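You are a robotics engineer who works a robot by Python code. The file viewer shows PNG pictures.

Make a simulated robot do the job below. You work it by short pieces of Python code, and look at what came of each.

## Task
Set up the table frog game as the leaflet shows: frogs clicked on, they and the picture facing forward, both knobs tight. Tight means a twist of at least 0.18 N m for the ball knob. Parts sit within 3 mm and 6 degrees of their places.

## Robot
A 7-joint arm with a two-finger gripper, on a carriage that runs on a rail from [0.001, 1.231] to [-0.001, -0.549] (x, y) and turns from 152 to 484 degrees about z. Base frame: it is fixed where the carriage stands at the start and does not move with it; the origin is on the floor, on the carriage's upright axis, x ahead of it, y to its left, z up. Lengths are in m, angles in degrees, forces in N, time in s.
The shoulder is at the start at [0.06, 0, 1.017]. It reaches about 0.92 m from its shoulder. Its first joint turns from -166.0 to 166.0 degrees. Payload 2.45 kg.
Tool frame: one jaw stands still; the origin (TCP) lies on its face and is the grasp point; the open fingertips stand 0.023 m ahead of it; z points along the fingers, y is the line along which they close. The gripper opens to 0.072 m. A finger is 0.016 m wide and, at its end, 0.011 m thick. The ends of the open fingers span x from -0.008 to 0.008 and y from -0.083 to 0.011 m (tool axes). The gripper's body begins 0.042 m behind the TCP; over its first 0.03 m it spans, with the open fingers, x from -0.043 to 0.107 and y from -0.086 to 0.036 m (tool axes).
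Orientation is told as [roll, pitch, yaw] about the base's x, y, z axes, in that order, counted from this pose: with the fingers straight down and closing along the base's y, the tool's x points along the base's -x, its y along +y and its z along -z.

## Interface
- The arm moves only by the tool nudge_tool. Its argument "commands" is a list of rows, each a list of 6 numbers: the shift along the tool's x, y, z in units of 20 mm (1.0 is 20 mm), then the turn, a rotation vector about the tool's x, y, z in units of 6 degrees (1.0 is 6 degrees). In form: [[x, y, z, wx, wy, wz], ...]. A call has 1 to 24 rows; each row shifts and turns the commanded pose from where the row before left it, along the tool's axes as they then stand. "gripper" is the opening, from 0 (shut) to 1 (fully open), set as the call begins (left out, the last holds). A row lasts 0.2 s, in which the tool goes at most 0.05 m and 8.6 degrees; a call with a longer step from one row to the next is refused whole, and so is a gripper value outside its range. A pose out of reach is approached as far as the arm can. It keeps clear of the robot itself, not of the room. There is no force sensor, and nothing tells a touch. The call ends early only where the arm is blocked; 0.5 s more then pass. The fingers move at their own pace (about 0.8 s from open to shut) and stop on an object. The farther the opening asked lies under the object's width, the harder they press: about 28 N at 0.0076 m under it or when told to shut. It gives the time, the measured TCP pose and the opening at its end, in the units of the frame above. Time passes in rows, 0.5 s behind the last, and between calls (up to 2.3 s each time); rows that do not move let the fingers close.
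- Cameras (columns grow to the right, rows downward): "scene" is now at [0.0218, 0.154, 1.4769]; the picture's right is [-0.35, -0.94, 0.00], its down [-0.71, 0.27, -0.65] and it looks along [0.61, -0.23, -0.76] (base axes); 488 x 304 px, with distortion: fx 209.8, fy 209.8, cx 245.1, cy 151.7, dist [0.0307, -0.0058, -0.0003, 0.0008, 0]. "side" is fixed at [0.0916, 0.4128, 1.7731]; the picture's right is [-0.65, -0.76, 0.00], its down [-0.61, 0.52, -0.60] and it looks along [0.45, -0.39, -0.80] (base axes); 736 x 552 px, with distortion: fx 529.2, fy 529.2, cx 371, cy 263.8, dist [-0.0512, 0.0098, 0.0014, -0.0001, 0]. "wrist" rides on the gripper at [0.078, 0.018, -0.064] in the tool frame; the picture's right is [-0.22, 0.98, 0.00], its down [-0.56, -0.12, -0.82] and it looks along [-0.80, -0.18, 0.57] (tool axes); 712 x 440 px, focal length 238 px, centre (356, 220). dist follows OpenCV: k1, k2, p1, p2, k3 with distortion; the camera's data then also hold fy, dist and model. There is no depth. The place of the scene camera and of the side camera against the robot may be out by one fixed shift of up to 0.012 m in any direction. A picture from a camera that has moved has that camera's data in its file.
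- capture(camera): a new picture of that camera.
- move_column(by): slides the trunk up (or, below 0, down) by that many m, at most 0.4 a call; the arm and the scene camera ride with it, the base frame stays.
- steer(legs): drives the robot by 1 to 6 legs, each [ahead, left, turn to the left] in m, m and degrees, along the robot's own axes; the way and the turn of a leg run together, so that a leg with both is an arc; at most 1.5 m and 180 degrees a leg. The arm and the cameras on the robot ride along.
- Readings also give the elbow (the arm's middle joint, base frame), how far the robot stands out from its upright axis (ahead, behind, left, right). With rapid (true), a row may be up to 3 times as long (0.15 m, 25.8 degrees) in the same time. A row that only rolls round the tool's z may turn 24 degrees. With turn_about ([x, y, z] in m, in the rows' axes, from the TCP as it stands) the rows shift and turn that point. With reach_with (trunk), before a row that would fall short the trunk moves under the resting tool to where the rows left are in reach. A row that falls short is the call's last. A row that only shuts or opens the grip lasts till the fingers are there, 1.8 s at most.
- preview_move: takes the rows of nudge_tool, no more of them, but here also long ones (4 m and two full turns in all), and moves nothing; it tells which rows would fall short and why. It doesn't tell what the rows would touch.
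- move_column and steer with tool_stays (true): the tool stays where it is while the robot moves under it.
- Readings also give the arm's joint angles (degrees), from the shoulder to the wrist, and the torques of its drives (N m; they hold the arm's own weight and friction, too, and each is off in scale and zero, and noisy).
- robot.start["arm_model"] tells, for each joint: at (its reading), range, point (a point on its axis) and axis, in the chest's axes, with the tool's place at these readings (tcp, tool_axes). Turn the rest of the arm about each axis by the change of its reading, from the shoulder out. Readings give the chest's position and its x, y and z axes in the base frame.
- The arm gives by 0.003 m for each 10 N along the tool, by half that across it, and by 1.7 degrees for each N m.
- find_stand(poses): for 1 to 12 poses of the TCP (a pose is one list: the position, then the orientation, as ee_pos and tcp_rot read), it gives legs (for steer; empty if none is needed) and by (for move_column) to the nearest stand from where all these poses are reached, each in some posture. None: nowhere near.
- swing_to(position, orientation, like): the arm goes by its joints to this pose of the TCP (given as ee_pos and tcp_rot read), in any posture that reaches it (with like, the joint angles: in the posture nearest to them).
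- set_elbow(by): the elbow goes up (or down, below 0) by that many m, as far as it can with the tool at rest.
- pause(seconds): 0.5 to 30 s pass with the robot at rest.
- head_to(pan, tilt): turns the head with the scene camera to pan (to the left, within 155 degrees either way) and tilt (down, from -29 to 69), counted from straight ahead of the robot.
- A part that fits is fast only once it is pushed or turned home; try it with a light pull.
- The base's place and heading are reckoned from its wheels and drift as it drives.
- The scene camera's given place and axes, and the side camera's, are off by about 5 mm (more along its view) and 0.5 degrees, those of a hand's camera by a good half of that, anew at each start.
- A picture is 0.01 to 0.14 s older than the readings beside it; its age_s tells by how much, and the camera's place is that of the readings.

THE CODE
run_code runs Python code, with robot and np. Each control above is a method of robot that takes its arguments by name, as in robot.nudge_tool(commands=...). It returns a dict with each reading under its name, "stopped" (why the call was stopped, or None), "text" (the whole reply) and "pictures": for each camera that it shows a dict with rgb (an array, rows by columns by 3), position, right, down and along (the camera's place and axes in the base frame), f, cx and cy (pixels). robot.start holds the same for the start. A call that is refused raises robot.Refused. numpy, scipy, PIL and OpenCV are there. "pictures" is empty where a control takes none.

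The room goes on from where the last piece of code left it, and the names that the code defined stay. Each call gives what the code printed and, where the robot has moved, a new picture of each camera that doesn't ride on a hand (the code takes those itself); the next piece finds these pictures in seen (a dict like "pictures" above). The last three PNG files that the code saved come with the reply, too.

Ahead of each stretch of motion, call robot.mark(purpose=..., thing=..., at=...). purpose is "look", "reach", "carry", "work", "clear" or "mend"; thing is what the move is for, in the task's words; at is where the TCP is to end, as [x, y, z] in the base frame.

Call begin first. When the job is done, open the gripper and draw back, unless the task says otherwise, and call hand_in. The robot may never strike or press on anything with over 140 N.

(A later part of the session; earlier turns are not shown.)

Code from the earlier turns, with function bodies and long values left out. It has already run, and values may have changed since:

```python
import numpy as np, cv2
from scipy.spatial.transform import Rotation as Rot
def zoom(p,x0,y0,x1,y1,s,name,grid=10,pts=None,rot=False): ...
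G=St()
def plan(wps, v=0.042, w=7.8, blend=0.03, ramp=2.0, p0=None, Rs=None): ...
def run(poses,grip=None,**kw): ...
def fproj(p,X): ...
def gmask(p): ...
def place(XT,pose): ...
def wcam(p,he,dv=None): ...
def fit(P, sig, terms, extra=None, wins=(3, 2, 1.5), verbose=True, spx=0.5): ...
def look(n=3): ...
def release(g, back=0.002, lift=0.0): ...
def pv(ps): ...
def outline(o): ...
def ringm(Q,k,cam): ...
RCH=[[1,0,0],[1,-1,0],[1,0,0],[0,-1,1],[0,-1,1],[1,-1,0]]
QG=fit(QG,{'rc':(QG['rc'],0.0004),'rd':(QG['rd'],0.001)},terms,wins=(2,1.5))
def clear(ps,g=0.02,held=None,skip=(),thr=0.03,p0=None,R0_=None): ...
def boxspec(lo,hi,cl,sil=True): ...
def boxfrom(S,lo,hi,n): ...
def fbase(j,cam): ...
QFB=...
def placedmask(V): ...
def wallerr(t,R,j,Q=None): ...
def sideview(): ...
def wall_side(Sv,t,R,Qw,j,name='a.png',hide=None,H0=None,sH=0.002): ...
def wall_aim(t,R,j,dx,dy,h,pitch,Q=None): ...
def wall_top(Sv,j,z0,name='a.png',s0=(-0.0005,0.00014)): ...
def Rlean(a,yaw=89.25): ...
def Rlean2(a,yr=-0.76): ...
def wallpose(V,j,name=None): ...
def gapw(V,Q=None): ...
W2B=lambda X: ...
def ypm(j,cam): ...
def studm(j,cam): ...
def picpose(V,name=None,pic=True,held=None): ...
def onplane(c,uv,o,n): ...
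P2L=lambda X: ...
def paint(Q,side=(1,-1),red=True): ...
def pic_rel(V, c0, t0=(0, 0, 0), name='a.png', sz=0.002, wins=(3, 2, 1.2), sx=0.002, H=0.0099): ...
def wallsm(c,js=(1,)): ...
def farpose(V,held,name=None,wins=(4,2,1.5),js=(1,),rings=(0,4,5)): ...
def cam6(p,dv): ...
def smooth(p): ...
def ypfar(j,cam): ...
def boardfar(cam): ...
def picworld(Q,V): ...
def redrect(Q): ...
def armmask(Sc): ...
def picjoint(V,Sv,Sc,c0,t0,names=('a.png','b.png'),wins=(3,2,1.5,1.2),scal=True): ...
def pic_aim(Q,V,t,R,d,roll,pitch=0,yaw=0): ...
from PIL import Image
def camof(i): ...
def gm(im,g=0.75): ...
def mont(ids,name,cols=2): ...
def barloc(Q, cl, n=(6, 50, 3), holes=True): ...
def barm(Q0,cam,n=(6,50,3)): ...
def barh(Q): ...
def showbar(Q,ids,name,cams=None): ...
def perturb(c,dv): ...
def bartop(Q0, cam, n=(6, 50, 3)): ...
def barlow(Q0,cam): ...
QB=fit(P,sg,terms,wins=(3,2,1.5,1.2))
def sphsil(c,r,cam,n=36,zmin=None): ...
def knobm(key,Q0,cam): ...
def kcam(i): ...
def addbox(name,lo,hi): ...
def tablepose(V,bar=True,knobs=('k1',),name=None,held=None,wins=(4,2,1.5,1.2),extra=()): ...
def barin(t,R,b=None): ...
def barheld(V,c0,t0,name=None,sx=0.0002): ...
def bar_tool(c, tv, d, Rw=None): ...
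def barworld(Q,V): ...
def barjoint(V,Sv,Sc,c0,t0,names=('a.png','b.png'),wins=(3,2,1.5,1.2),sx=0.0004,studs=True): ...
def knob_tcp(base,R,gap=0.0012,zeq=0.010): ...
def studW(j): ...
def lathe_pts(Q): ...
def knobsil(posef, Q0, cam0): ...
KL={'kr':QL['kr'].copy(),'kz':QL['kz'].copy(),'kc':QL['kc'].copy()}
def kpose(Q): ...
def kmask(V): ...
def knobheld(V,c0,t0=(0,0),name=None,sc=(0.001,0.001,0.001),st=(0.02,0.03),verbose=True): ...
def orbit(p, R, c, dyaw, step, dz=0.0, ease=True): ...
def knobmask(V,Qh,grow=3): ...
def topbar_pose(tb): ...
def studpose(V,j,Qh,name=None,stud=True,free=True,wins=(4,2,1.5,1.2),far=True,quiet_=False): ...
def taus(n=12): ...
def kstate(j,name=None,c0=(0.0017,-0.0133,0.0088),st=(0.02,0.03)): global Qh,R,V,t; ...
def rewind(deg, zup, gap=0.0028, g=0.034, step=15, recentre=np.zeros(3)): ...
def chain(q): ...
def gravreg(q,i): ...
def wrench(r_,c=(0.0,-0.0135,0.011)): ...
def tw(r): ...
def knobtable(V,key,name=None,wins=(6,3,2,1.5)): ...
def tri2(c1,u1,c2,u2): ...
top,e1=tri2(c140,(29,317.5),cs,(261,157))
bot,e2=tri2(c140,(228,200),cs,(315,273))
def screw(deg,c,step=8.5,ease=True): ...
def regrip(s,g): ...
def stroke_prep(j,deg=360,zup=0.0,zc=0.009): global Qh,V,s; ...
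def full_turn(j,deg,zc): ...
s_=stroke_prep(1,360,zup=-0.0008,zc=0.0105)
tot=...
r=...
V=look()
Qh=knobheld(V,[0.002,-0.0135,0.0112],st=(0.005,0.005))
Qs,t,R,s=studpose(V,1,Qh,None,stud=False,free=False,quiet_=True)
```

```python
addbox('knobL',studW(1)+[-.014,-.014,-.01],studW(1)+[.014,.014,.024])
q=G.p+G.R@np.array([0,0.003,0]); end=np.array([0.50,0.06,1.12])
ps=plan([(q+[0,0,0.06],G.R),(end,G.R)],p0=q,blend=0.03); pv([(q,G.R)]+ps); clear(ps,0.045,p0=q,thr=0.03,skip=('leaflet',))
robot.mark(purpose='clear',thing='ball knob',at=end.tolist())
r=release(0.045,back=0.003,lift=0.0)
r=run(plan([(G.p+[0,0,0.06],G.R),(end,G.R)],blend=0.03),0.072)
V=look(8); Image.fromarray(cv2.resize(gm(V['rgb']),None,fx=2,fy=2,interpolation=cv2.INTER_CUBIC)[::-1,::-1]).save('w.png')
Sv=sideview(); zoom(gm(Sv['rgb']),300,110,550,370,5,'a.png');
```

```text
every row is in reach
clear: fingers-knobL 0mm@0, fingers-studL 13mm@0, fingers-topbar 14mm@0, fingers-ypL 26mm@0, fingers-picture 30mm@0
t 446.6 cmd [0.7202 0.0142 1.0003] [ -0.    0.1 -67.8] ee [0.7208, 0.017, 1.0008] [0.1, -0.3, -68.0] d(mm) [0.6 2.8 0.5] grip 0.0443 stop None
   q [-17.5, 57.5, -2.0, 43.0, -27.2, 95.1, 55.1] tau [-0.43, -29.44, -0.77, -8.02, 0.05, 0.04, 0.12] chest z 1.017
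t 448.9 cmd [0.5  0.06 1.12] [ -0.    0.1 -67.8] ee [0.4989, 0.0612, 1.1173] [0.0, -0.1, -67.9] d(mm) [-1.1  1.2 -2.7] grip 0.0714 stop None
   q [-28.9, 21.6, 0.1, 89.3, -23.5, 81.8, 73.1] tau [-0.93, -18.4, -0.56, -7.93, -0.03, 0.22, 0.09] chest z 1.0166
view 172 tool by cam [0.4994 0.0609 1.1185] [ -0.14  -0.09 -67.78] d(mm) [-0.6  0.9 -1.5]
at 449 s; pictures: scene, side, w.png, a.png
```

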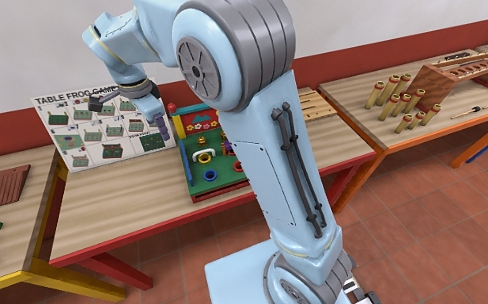

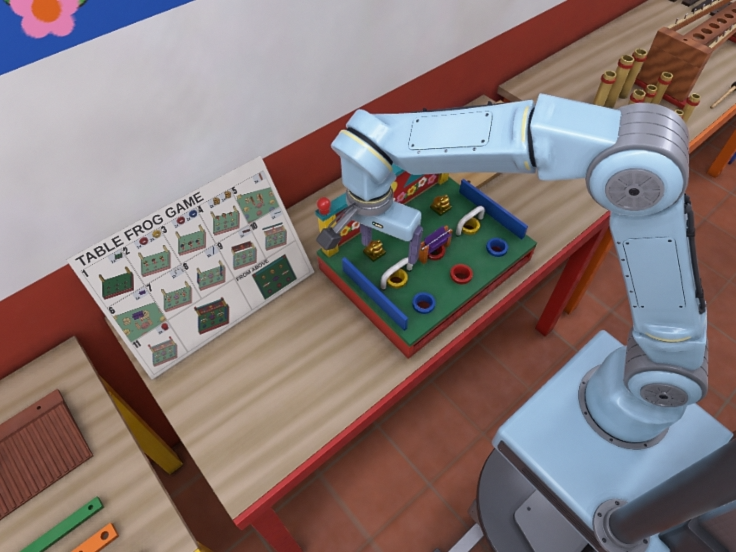

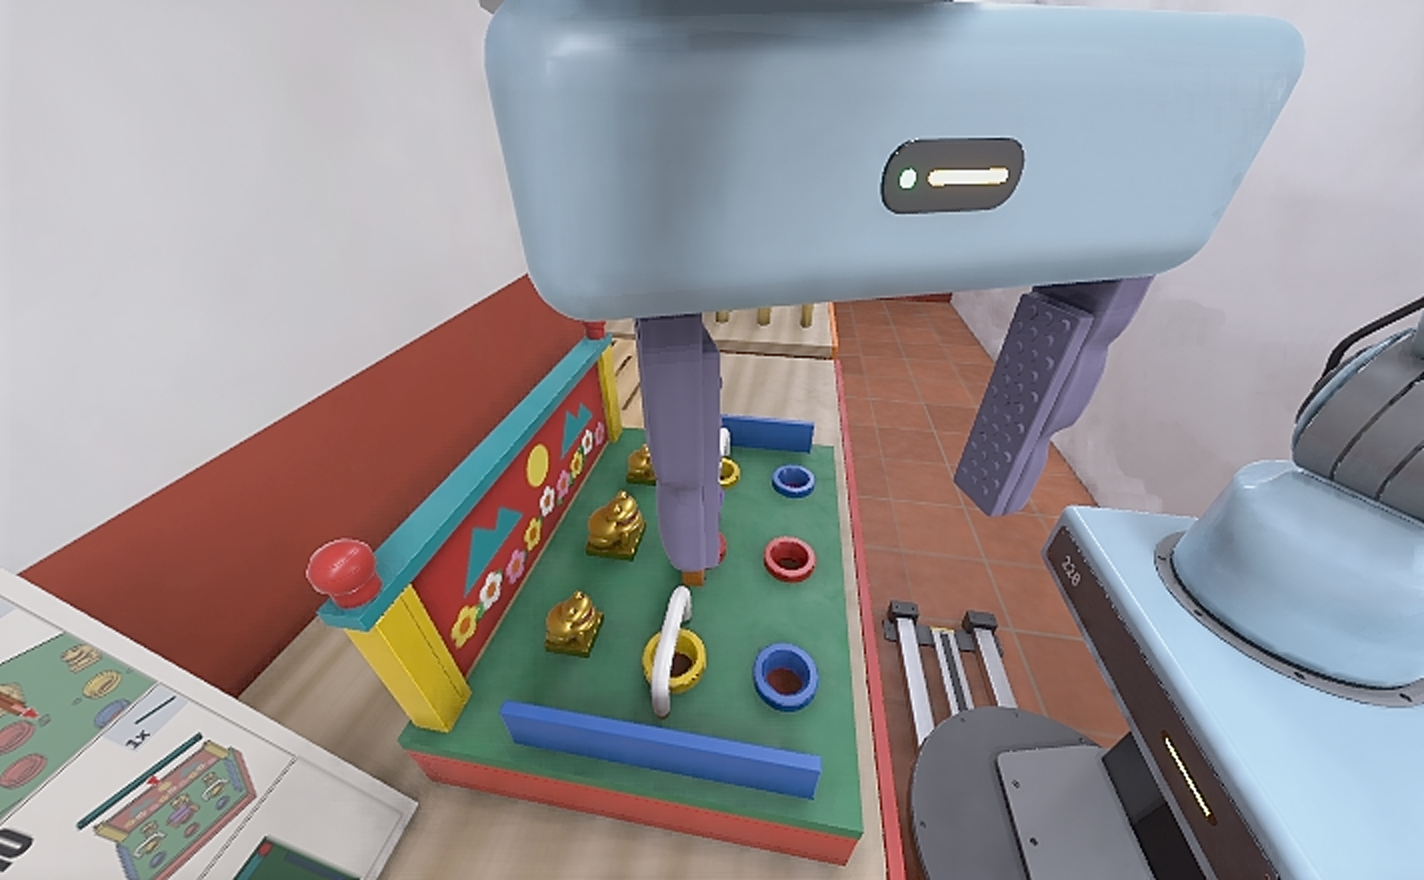

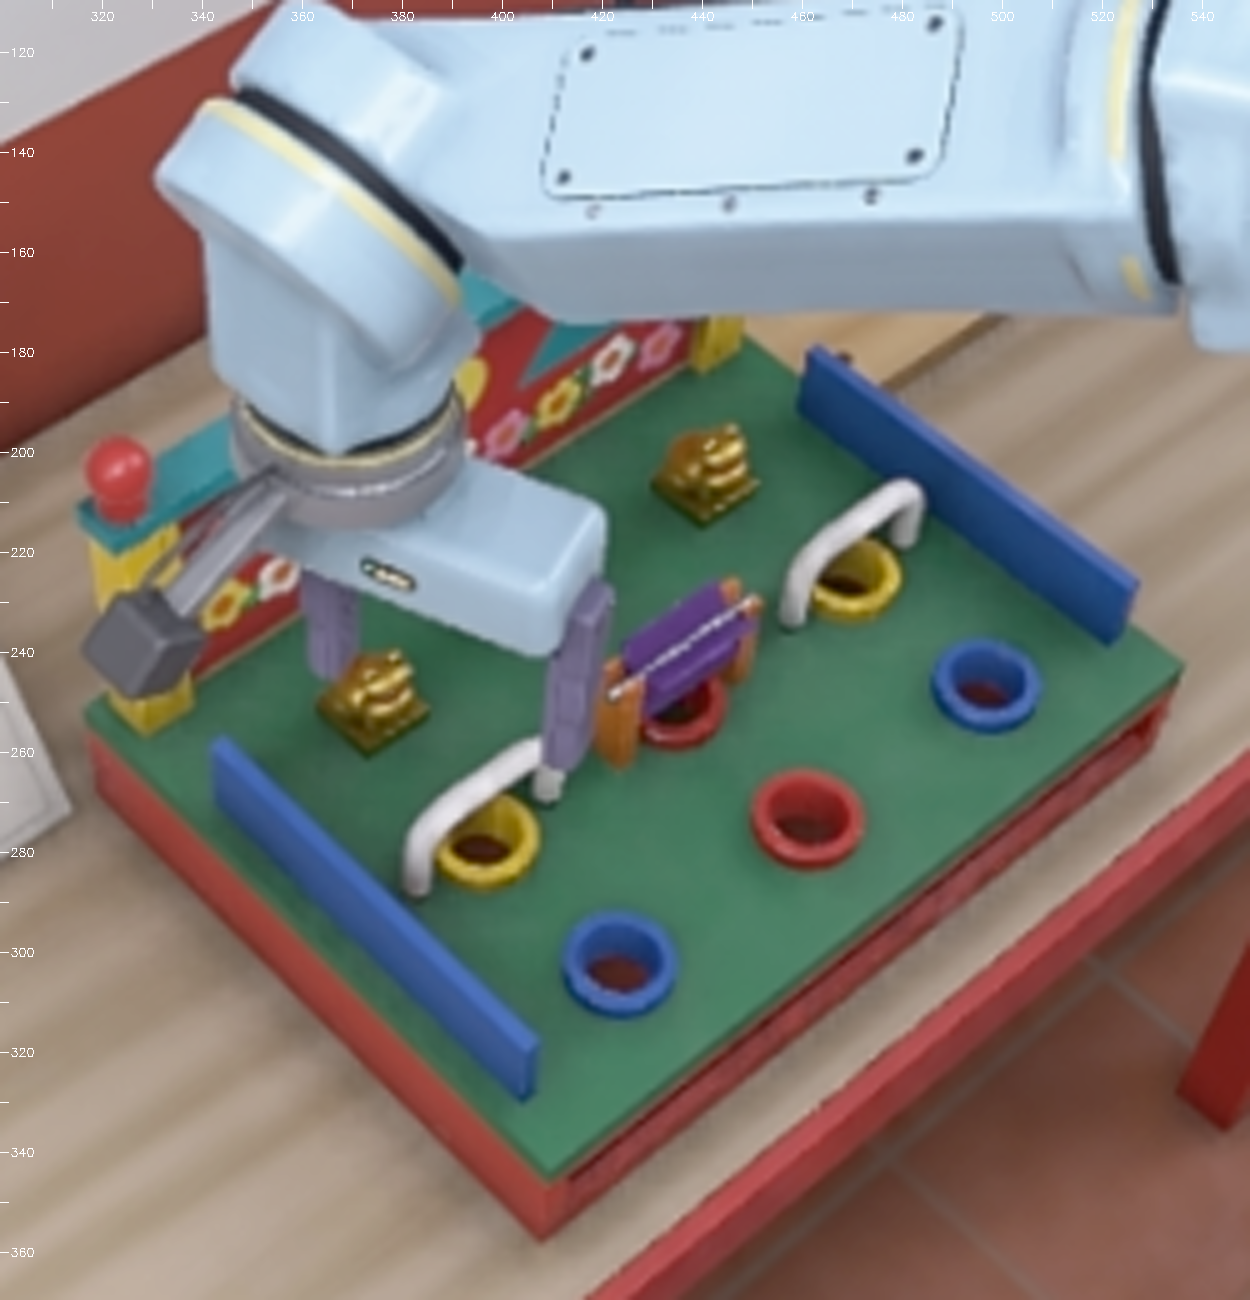

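```python
c=wcam(V,G.he); m0=gmask(V)
cf=lambda Q:wcam(V,G.he,Q['v']); K=lambda XT:(lambda Q,c:XT); hw,hl,th,yh,rh=QB['bd']; bp_=topbar_pose(G.tb); cl=Rot.from_euler('z',-bp_[3]).apply(c['position']-bp_[:3]); lo,hi=[-hw,-hl,0],[hw,hl,th]
BX=place(boxfrom(boxspec(lo,hi,cl),lo,hi,(6,40,3)),bp_)
terms=[(cf,K(wallsm(c,(1,-1))),dict(mask=m0,name='walls',w=0.5)),(cf,K(outline(G.o)),dict(chan=[-1,1,0],mask=m0|placedmask(V),name='outl')),(cf,K(BX),dict(mask=m0,name='bar')),(cf,K(ypfar(1,c)),dict(mask=m0,name='post'))]
terms+=[(cf,K(ringm(QG,k,c)),dict(mask=m0|placedmask(V),chan=RCH[k],name='r%d'%k,w=0.7)) for k in range(6)]
Q=fit({'v':np.zeros(6)},{'v':(0,[.0015]*3+[.0025]*3)},terms,wins=(4,2,1.5)); c=cf(Q)
P=dict(KL); P['k']=studW(1)-[0,0,0.0098]; f=knobsil(lambda Q:(Q['k'],np.eye(3)),P,c)
P=fit(P,{'k':(P['k'],[.0002,.0002,.003])},[(lambda Q:c,f,dict(chan=[1,-1,0],name='knob'))],wins=(3,2,1.5)); print('left knob base over bar top mm',(W2B(P['k'])[2]-0.1253-th)*1e3)
X=np.vstack([tm[1](Q,c)[0] for tm in terms]+[f(P,c)[0]]+[fbase(j,c)(QFB)[0] for j in(1,0)])
zoom(gm(V['rgb']),260,0,580,300,4,'a.png',grid=0,pts=[u for u in fproj(c,X) if np.abs(u).max()<2000],rot=True)
# leaflet close-up, rectified from a wrist picture
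cL=G.views[160]['true']; up=(top-bot); Ln=np.linalg.norm(up); up/=Ln
gy,gs=np.meshgrid(np.linspace(0.36,0.04,1300),np.linspace(0.16,0,650)); Xg=bot*[1,0,1]+gs[...,None]*up*[1,0,1]+gy[...,None]*[0,1,0]
uv=fproj(cL,Xg.reshape(-1,3)).reshape(650,1300,2).astype(np.float32)
Image.fromarray(cv2.remap(G.views[160]['rgb'].astype(np.uint8),uv[...,0],uv[...,1],cv2.INTER_CUBIC)).save('b.png')
```

```text
walls n79 0.27 | outl n13 1.05 | bar n92 0.16 | post n39 0.10 | r0 n18 0.13 | r1 n0 0.00 | r2 n5 0.11 | r3 n30 0.12 | r4 n27 0.28 | r5 n30 0.21
   v [ 2.01  0.58 -1.04  1.31  0.82 -0.77] +- [0.49 0.28 0.31 0.96 1.38 0.86]
knob n64 0.44
   k [704.68   9.71 966.55] +- [0.18 0.13 0.25]
left knob base over bar top mm -0.34034465772334566
at 449 s; pictures: a.png, b.png
```

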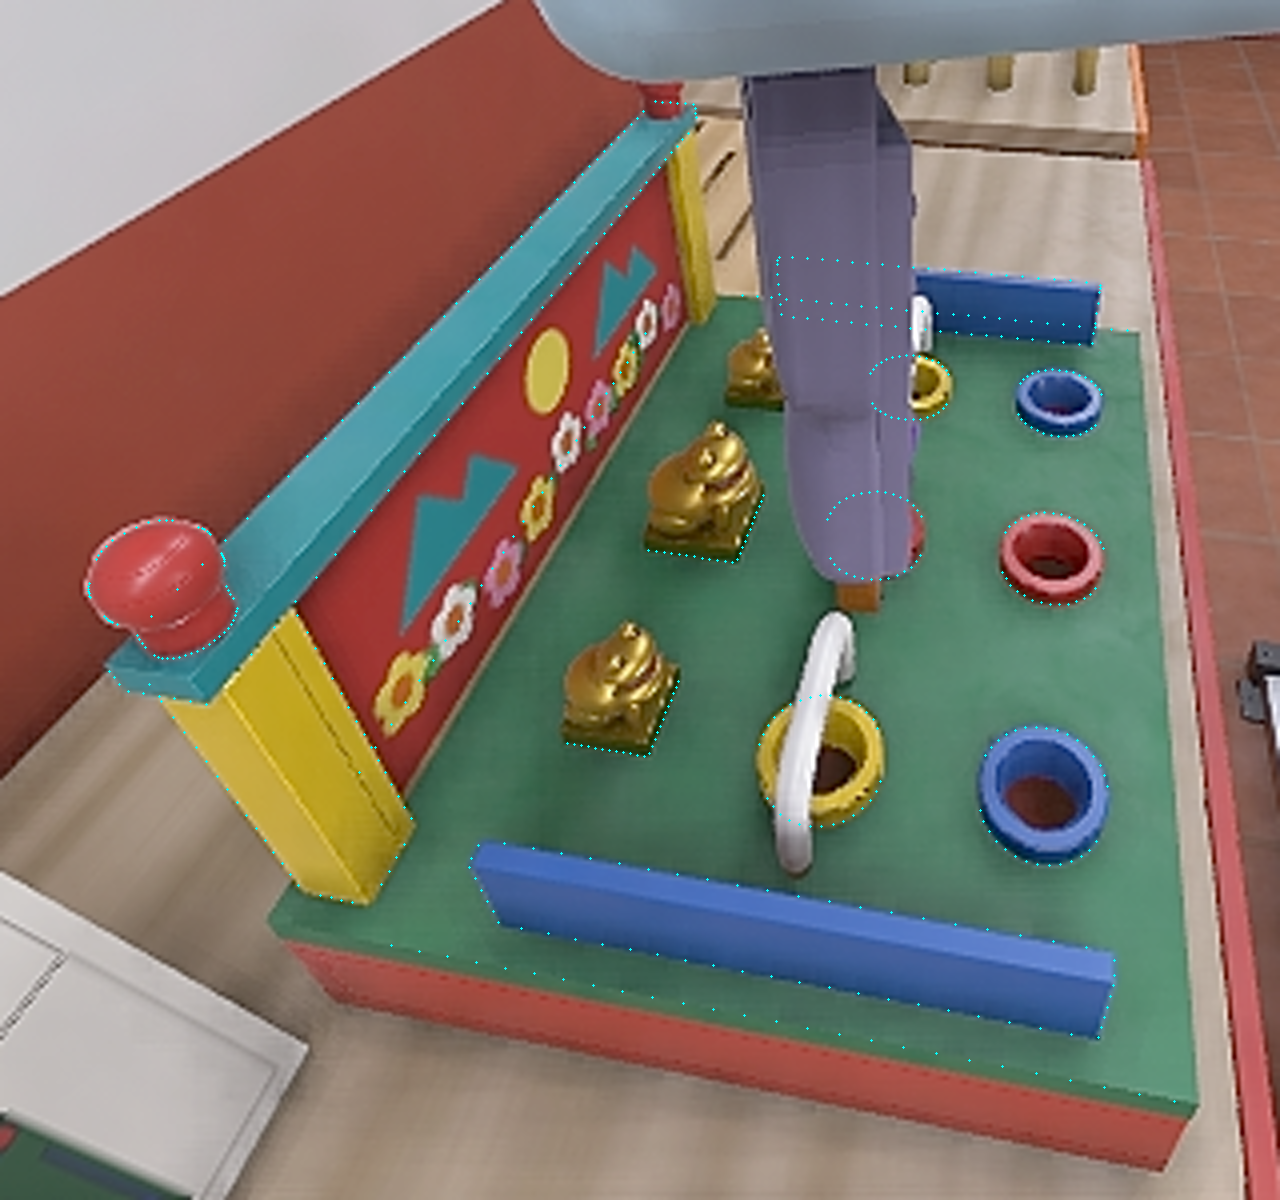

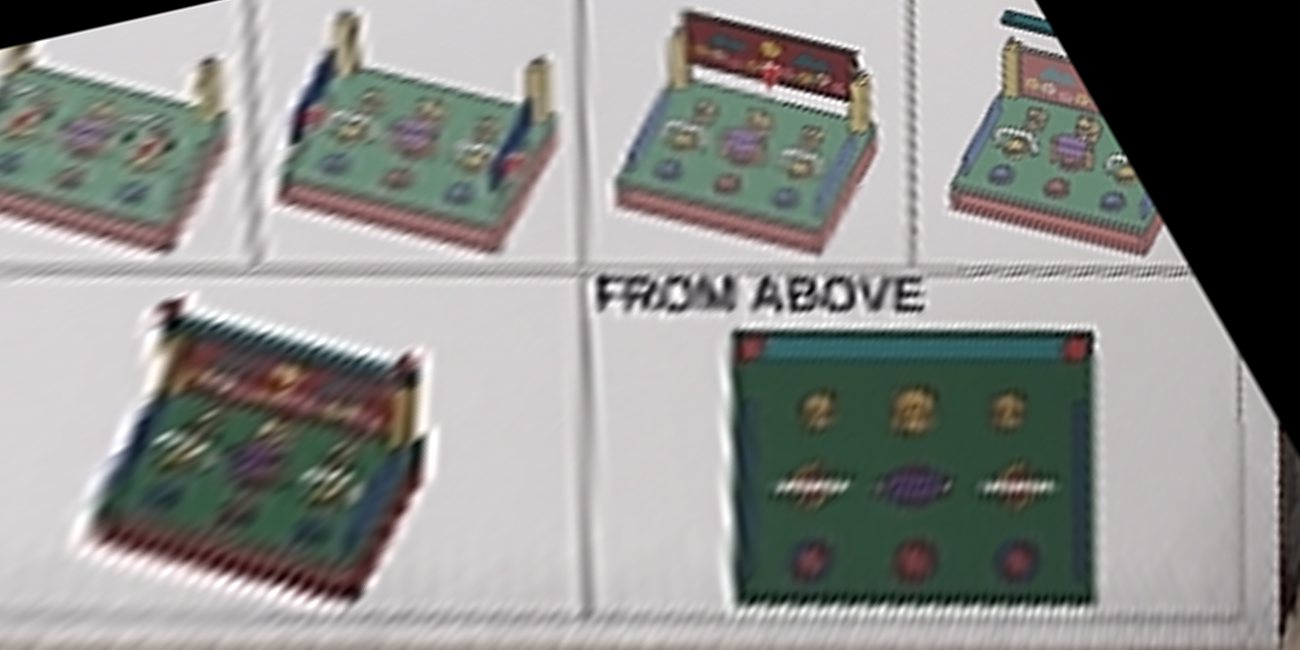

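Request:
hand_in()

```text
Handed in.
```

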